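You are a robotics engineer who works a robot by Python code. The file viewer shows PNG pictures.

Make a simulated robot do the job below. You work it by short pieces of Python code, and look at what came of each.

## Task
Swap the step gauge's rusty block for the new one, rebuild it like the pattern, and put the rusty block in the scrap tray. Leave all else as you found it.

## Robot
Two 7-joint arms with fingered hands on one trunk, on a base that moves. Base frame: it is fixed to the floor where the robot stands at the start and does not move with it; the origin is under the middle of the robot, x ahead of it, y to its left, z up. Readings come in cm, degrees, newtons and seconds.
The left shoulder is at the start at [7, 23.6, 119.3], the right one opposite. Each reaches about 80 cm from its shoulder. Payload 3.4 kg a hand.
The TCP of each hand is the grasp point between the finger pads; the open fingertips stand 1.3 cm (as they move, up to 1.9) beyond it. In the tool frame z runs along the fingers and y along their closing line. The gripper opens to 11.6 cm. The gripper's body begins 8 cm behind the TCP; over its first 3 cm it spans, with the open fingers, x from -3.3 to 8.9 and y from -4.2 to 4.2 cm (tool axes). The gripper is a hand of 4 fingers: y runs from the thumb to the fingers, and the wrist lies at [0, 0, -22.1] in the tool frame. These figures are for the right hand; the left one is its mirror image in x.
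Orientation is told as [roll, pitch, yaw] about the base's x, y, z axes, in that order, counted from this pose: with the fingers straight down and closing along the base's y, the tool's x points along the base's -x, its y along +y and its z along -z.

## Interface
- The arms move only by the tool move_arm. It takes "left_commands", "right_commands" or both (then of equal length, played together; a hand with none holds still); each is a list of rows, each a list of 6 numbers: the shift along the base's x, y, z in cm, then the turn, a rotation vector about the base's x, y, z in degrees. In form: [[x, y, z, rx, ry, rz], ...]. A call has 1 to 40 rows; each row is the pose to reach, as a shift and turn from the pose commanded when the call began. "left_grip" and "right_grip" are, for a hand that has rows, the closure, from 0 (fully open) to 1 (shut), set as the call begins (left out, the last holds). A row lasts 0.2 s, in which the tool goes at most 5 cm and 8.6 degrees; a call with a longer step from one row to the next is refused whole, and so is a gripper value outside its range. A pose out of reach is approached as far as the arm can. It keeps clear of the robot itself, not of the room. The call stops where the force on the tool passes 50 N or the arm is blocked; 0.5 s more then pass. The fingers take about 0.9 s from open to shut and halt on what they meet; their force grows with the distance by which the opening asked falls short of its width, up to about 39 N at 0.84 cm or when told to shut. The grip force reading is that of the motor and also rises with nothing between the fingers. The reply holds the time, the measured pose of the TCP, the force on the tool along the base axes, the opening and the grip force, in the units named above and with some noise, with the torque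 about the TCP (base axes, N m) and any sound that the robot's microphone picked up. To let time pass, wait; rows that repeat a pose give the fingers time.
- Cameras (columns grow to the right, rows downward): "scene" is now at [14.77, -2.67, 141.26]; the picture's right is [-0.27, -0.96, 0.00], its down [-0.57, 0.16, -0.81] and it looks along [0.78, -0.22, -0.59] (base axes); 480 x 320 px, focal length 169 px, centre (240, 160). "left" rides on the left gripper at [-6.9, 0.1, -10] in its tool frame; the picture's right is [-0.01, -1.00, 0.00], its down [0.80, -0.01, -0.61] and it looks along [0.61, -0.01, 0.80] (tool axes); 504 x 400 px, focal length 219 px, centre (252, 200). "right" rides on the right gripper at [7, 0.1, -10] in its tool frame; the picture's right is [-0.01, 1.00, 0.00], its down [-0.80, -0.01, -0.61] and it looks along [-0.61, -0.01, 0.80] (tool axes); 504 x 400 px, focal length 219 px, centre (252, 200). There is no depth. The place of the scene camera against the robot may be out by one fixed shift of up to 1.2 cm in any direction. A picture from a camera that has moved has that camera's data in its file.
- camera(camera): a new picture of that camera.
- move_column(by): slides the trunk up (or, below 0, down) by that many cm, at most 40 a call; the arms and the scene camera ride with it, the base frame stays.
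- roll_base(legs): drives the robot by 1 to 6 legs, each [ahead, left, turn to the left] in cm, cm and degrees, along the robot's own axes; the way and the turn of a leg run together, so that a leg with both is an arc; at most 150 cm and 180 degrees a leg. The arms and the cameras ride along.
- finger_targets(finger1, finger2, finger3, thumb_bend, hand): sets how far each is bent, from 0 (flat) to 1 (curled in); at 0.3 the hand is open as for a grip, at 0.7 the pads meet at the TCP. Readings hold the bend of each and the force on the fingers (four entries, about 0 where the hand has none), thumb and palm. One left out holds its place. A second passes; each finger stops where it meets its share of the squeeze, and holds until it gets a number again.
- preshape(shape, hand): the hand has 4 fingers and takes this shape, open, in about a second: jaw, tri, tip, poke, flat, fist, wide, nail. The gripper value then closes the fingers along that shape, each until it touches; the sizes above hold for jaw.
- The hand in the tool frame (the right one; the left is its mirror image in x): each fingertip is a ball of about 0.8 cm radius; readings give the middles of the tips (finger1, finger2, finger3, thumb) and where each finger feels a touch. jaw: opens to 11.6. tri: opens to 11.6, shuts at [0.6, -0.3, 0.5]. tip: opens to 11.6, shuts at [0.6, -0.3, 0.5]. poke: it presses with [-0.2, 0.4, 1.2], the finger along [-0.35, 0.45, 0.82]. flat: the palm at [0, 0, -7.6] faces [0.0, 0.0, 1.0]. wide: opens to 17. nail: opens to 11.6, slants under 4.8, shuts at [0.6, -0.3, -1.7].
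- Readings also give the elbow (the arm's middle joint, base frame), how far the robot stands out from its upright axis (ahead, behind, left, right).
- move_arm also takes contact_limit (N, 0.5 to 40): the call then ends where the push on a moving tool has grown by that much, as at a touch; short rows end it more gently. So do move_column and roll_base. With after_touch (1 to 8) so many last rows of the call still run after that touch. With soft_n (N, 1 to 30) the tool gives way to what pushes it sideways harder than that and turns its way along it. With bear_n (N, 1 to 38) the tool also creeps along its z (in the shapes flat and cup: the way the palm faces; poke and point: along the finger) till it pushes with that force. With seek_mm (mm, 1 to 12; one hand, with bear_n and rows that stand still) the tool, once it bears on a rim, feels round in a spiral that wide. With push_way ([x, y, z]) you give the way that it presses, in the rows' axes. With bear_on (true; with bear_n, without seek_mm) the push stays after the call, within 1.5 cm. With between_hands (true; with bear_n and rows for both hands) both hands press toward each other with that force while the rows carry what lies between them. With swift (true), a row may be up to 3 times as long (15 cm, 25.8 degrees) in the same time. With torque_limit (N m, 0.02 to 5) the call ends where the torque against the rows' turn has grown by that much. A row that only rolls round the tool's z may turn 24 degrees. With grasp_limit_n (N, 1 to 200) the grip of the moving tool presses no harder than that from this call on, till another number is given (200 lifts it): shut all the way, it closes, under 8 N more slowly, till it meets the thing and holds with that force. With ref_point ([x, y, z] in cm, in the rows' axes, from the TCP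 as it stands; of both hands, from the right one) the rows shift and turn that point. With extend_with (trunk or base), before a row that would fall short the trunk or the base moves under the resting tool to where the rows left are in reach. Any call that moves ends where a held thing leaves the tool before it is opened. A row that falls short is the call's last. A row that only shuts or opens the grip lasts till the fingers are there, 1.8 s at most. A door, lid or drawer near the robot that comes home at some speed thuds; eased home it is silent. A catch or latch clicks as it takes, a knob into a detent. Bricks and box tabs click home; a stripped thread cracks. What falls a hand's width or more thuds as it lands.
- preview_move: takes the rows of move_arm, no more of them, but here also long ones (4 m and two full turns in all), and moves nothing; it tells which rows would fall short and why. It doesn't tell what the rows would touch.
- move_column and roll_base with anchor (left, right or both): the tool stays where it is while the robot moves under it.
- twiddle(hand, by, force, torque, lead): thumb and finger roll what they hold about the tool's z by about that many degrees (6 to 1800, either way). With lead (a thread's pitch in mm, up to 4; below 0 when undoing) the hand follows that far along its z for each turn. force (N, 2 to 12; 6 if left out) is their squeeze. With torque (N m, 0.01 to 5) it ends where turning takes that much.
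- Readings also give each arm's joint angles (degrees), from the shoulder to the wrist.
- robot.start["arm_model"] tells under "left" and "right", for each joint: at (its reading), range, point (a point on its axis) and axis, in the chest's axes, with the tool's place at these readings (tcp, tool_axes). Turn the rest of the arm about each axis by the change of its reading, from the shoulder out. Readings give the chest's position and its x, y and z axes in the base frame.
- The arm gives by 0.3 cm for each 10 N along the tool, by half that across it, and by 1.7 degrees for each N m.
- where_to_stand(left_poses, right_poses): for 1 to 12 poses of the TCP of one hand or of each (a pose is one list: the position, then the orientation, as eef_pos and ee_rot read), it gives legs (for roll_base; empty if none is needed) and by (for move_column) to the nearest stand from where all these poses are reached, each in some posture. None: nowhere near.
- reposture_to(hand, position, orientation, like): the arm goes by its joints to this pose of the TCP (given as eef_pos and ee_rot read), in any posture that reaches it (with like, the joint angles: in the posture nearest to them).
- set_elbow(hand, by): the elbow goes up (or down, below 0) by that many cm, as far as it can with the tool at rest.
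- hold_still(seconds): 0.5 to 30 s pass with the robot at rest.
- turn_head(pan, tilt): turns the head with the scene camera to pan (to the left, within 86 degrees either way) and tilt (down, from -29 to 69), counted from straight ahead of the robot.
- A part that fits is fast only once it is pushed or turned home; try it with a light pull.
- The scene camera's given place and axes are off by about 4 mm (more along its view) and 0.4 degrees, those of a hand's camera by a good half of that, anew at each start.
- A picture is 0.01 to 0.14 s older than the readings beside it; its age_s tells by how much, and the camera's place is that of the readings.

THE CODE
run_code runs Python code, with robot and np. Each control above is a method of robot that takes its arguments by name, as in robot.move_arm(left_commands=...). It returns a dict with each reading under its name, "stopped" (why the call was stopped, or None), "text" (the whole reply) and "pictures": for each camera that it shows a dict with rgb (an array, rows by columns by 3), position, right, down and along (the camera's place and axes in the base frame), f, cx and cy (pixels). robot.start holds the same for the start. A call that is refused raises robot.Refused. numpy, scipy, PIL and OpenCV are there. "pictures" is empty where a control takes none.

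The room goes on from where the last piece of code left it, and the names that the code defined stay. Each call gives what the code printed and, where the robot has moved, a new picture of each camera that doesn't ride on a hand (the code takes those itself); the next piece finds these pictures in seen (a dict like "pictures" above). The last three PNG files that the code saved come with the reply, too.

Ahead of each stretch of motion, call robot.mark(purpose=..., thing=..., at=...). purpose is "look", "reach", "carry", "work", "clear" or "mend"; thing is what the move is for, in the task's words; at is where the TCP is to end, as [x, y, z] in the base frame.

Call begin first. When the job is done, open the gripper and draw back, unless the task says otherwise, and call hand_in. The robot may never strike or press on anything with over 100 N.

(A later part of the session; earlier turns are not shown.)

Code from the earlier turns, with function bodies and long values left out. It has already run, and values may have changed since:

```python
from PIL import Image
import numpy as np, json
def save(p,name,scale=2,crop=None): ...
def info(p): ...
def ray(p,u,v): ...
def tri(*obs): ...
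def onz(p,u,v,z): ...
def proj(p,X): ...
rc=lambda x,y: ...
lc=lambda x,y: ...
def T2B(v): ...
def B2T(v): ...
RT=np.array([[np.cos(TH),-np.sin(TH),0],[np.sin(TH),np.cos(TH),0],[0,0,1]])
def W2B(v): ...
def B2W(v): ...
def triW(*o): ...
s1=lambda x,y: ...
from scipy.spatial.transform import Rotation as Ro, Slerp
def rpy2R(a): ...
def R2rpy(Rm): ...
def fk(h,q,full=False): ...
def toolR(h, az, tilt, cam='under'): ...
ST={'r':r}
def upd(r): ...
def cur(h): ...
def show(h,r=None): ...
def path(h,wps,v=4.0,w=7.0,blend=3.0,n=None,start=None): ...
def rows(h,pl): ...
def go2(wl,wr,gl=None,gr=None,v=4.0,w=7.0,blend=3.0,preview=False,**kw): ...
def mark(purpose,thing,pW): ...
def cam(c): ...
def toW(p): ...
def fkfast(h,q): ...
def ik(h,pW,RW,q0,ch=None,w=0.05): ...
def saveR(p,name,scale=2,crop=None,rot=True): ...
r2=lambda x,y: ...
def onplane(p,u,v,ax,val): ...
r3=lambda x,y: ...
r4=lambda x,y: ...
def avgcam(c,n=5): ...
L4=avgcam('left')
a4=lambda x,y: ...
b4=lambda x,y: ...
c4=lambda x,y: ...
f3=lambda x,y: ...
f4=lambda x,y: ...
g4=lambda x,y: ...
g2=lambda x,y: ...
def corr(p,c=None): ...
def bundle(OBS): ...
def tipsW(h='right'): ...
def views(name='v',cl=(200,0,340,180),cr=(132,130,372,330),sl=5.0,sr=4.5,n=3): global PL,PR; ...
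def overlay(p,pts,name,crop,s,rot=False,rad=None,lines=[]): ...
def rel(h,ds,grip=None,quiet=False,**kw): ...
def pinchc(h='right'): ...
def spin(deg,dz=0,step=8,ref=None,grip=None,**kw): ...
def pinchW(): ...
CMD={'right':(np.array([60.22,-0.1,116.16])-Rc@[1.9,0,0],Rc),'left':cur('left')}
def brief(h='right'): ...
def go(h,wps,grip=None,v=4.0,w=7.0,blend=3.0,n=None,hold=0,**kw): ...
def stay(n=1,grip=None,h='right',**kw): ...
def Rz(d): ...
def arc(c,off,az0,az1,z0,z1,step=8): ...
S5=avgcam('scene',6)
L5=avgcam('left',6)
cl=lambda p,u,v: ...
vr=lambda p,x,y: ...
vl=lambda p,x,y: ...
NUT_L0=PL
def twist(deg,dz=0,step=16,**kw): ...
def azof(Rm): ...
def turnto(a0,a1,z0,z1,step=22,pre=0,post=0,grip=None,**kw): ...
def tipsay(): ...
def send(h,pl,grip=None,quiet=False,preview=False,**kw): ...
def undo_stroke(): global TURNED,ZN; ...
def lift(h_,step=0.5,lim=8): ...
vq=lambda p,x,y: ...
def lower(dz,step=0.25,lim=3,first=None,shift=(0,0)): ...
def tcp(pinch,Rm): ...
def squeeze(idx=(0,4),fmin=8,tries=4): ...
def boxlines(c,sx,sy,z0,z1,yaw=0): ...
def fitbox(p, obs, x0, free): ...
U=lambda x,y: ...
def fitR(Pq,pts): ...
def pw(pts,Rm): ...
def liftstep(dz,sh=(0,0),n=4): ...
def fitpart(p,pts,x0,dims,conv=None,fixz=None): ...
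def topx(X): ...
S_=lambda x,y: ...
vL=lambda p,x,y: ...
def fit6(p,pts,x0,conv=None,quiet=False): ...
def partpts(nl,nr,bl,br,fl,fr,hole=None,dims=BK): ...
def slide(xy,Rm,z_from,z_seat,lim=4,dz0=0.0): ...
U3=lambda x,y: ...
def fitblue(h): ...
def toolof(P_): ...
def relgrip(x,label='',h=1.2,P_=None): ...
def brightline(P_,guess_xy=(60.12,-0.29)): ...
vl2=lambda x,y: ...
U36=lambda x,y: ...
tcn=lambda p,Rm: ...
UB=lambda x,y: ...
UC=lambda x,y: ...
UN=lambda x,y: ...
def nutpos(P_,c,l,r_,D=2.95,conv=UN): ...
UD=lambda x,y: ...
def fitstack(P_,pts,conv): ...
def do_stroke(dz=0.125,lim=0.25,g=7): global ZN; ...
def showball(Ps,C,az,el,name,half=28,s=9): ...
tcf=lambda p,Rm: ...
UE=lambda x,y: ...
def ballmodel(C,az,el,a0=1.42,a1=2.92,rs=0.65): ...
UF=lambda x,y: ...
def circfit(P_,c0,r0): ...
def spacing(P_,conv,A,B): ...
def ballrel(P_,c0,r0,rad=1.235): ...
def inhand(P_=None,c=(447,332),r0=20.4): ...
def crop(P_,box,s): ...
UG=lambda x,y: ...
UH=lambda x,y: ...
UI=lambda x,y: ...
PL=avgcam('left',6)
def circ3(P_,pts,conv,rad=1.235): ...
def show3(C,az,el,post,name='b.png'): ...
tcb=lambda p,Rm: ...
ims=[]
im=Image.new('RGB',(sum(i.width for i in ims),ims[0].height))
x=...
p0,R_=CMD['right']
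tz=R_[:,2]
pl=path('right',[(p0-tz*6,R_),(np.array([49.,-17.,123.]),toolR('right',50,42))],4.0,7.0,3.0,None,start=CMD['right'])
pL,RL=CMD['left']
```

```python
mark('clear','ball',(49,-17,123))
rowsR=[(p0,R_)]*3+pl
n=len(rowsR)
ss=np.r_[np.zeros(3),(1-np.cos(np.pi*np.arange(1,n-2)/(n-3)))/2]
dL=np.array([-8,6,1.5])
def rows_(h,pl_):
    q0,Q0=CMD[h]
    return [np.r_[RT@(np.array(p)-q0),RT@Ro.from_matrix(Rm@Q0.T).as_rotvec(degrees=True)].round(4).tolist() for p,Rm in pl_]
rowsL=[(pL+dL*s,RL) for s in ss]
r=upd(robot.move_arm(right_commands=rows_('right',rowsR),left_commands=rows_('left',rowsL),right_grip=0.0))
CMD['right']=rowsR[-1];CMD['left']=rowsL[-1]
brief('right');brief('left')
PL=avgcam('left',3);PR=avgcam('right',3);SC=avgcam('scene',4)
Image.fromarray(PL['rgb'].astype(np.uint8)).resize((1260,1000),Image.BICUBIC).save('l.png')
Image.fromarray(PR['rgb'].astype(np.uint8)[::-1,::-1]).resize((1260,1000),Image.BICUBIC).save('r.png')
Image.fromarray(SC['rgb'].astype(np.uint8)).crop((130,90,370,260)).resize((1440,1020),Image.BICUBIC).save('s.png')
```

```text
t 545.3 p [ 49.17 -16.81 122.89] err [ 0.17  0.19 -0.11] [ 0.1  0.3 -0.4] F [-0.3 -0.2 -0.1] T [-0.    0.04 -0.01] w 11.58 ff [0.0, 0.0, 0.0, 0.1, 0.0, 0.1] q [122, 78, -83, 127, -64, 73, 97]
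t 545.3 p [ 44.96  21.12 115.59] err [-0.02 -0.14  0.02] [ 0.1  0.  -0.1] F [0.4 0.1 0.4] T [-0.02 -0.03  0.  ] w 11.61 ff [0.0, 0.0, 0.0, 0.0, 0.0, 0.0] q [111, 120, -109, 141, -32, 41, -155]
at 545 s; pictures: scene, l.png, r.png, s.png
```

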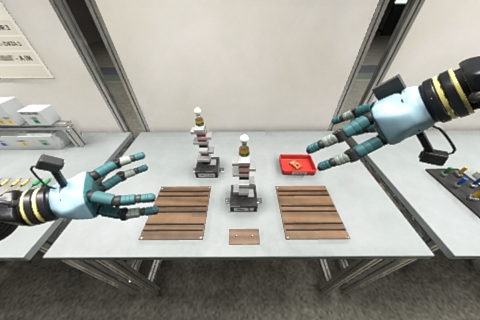

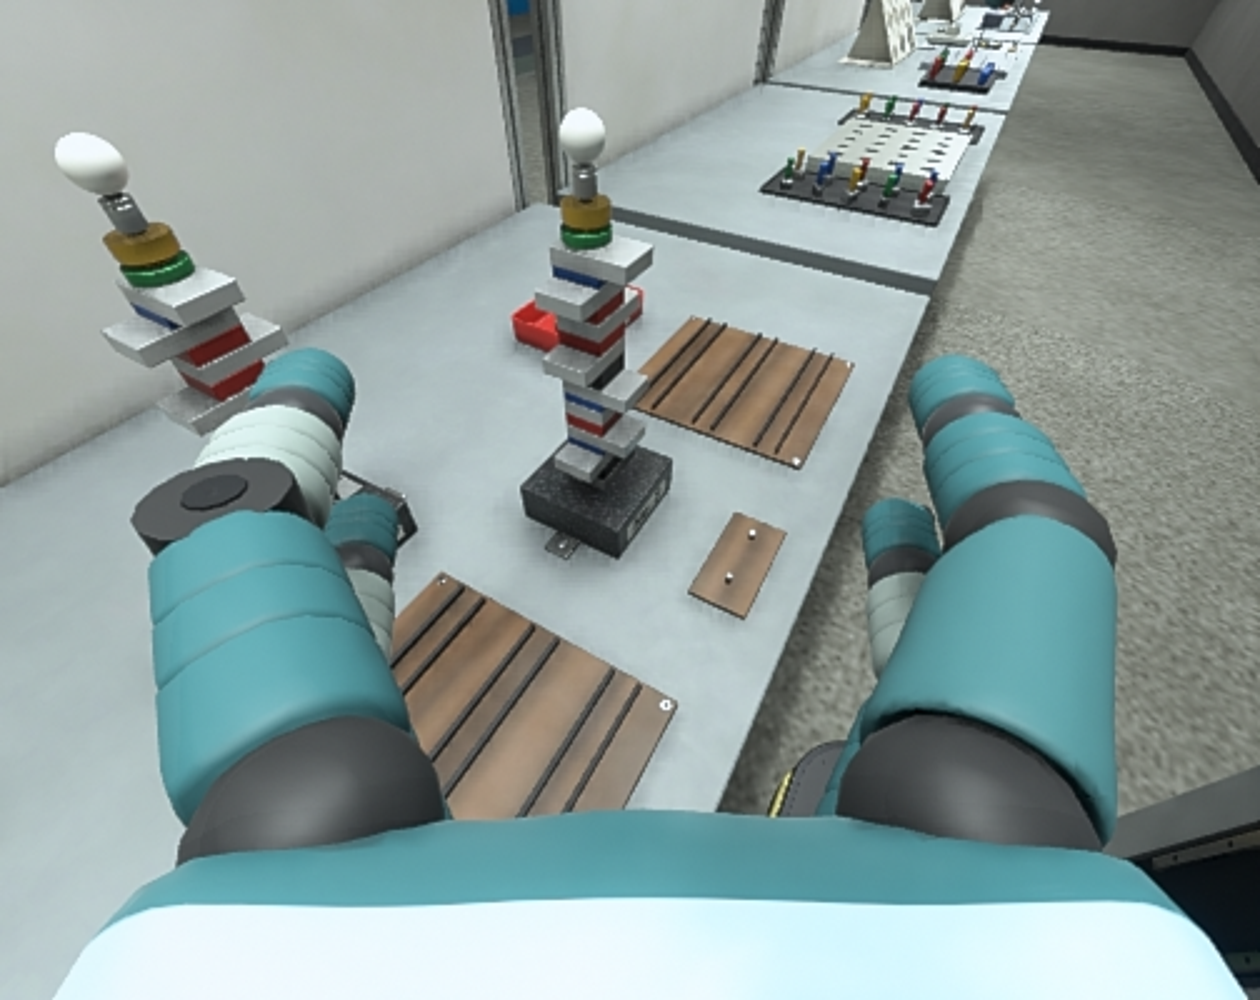

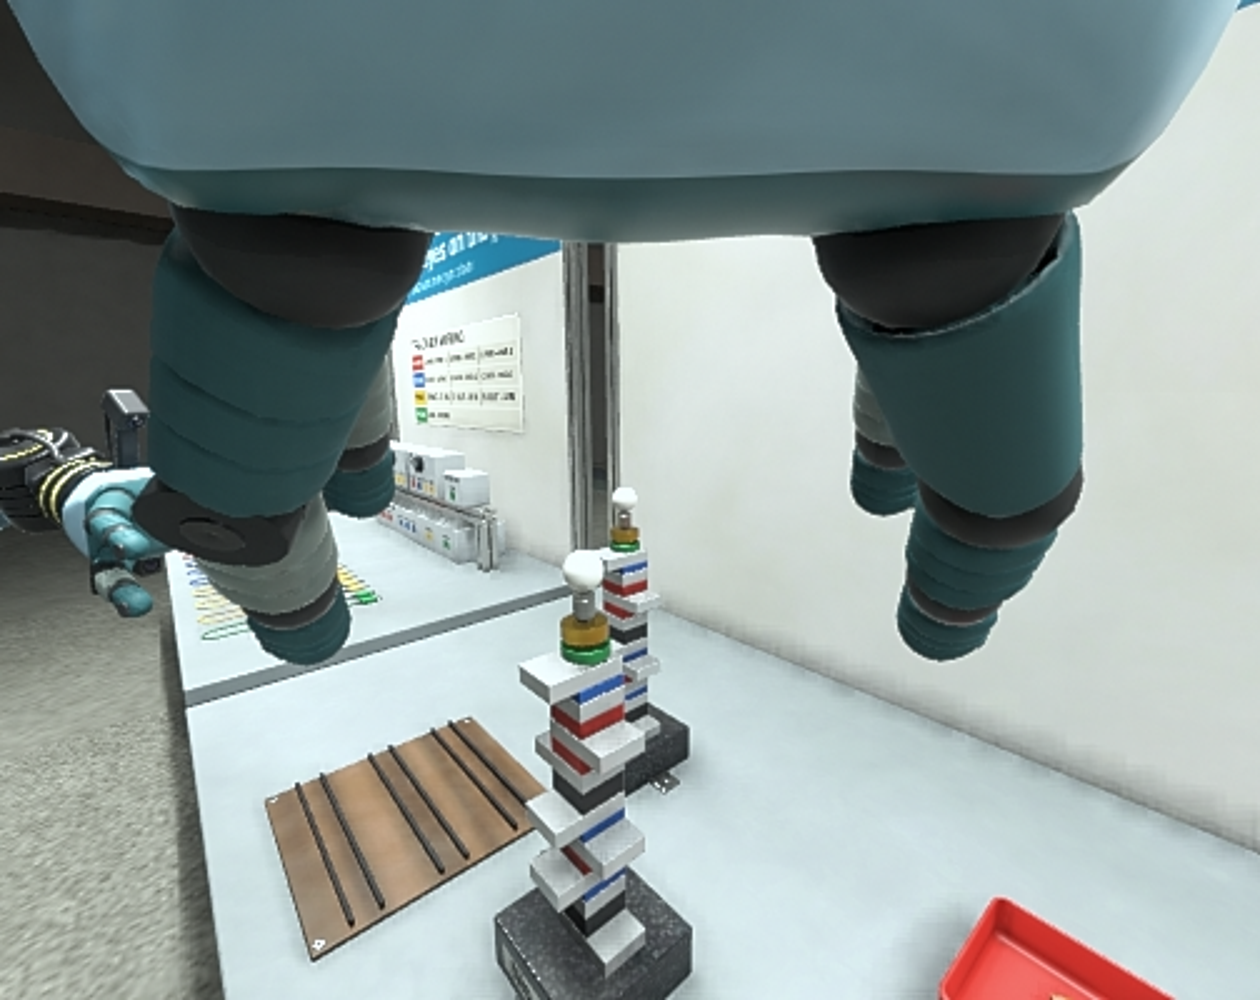

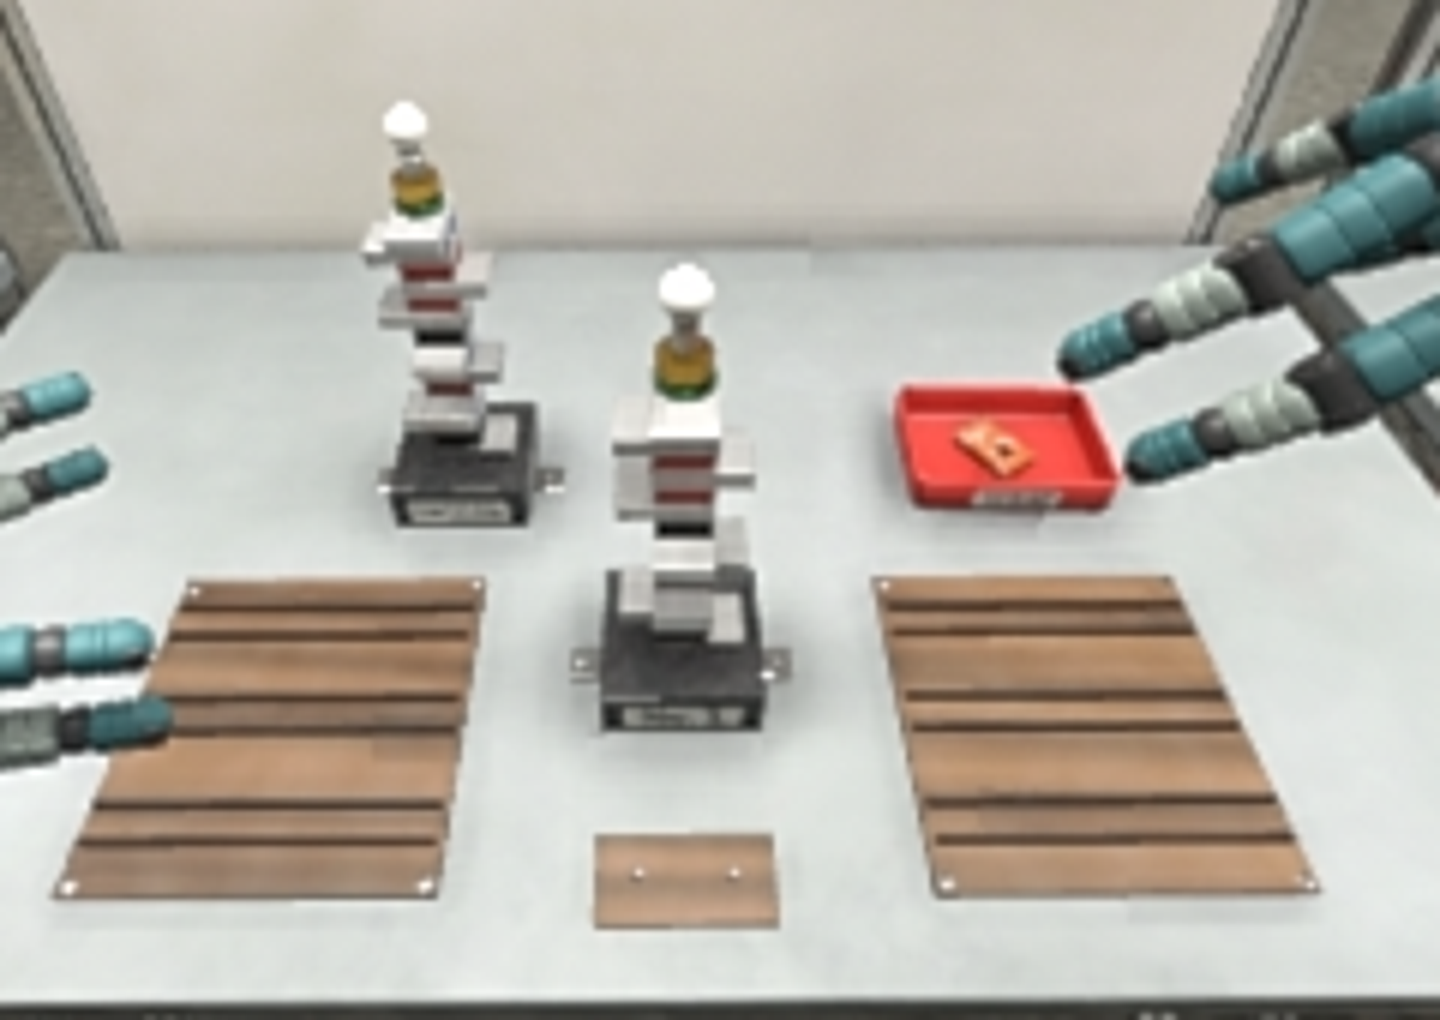

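```python
a=Image.fromarray(PR['rgb'].astype(np.uint8)[::-1,::-1]).crop((190,185,290,400)).resize((500,1075),Image.LANCZOS)
b=Image.fromarray(PL['rgb'].astype(np.uint8)).crop((10,35,290,235)).resize((1400,1000),Image.LANCZOS)
im=Image.new('RGB',(1900,1075));im.paste(a,(0,0));im.paste(b,(500,0));im.save('f.png')
c=Image.fromarray(np.asarray(S5['rgb']).astype(np.uint8)).crop((130,90,370,260)).resize((960,680),Image.BICUBIC)
d=Image.fromarray(SC['rgb'].astype(np.uint8)).crop((130,90,370,260)).resize((960,680),Image.BICUBIC)
im=Image.new('RGB',(1920,680));im.paste(c,(0,0));im.paste(d,(960,0));im.save('g.png')
```

```text
at 545 s; pictures: f.png, g.png
```

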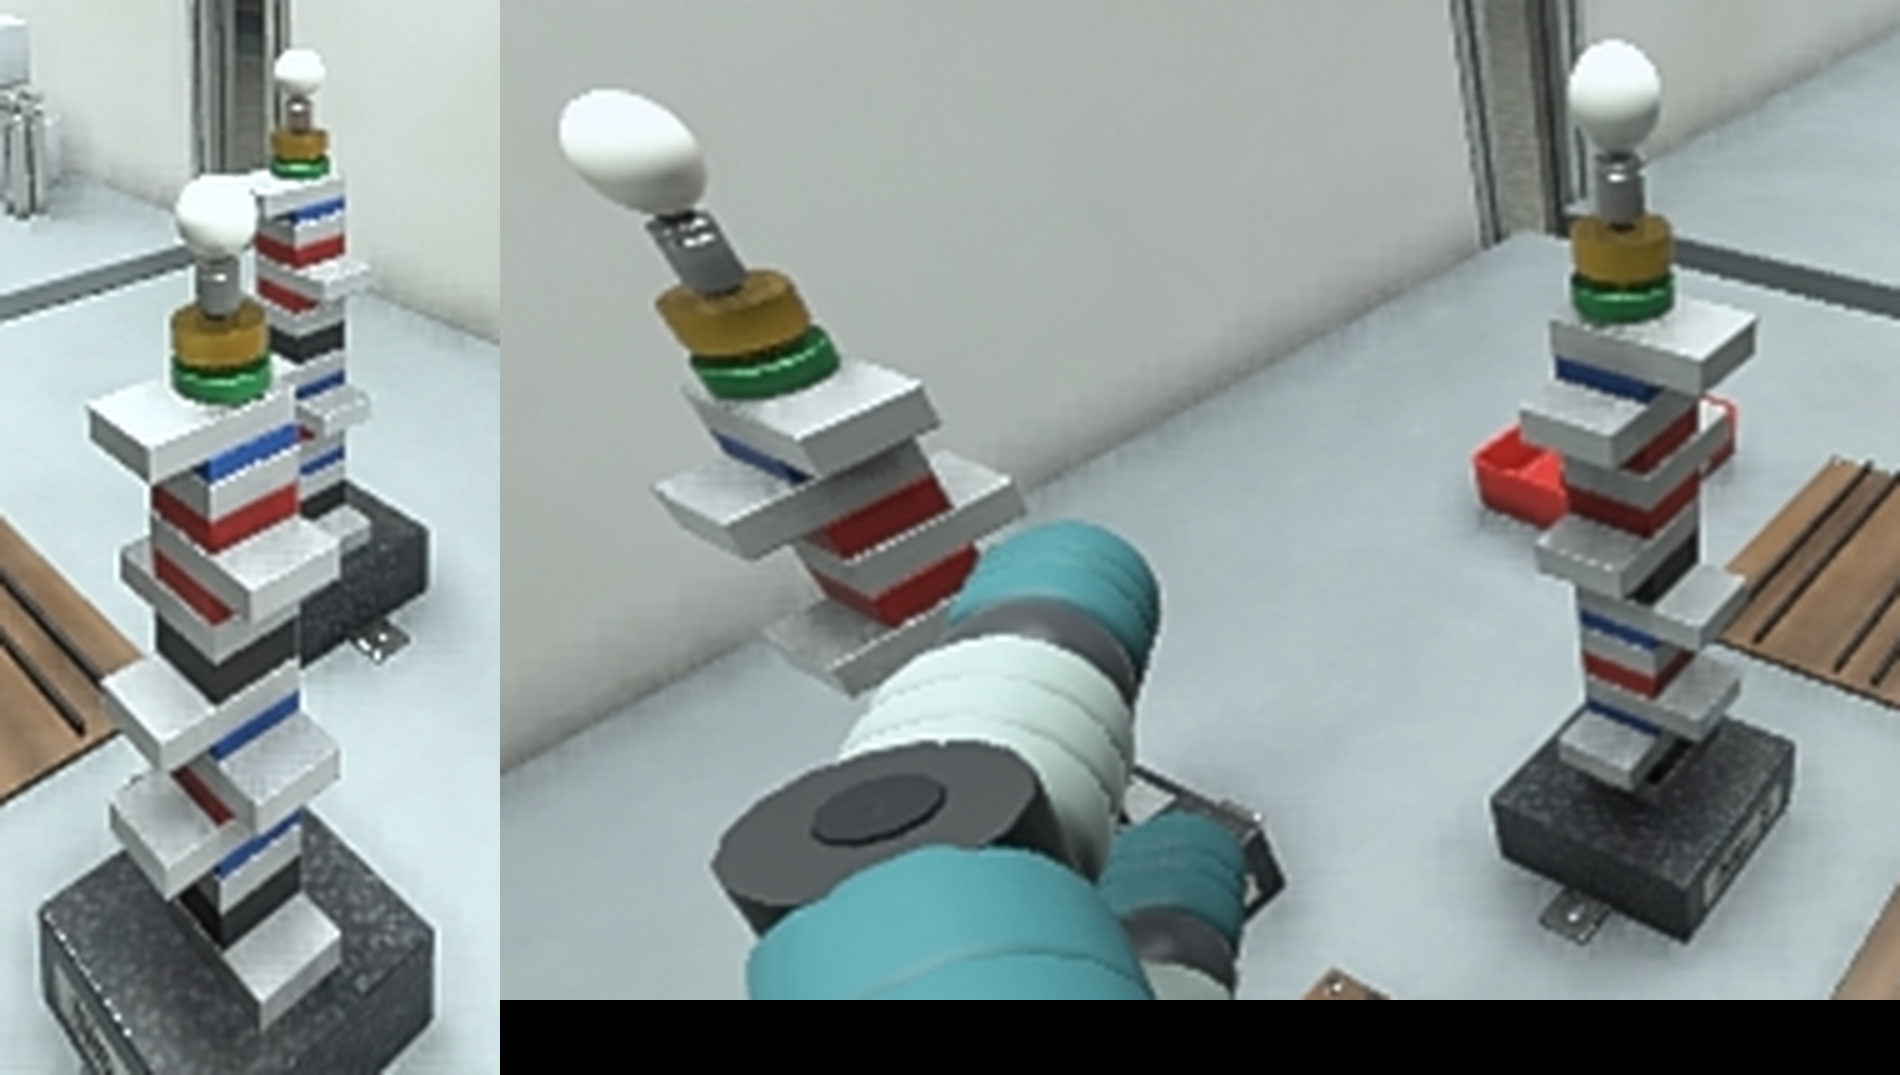

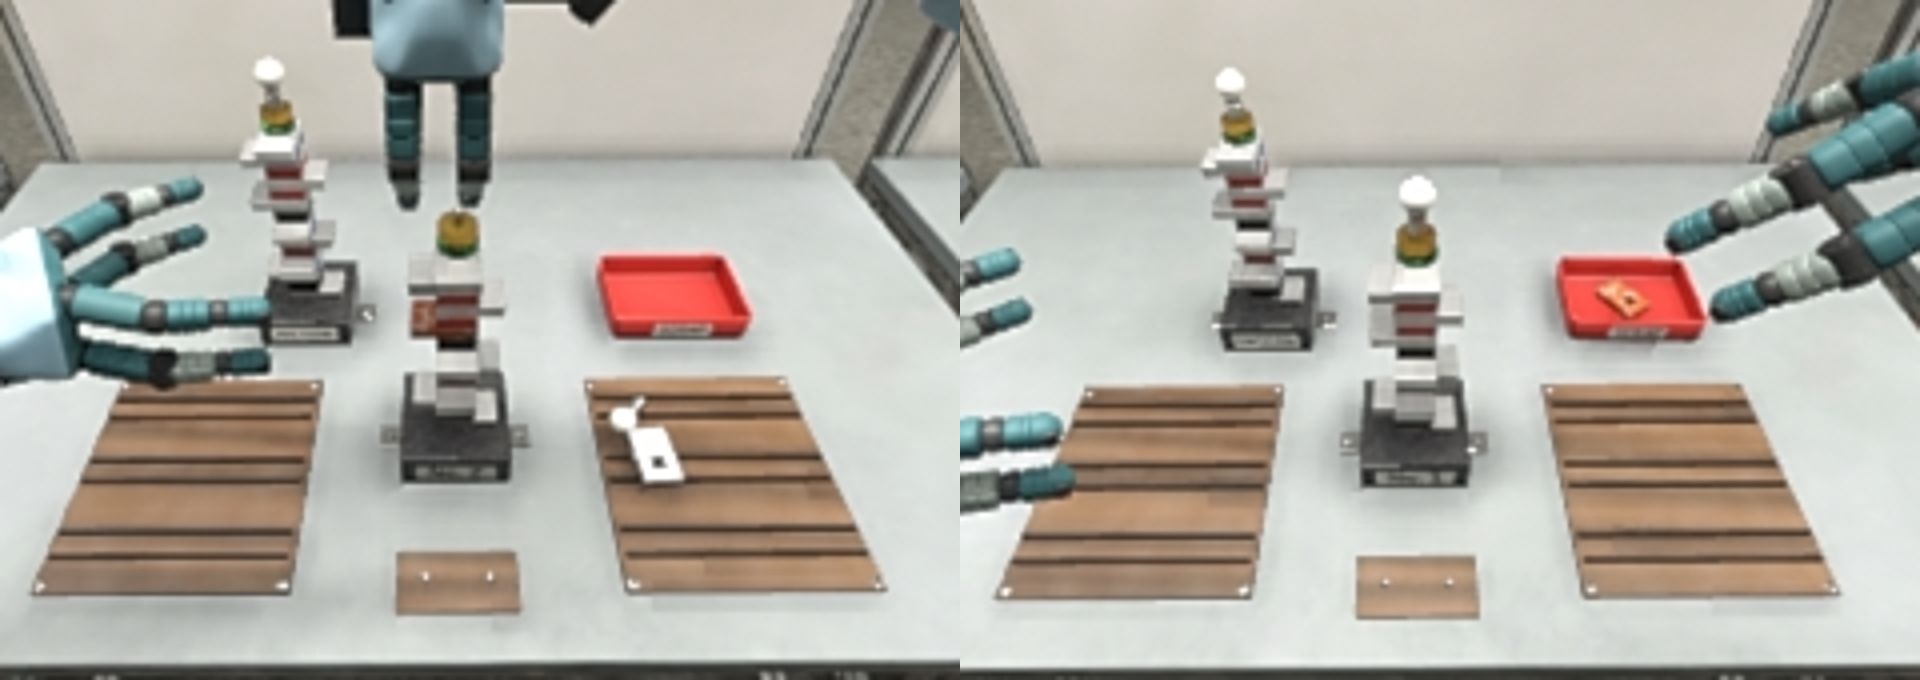

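Request:
hand_in()

```text
Handed in.
```

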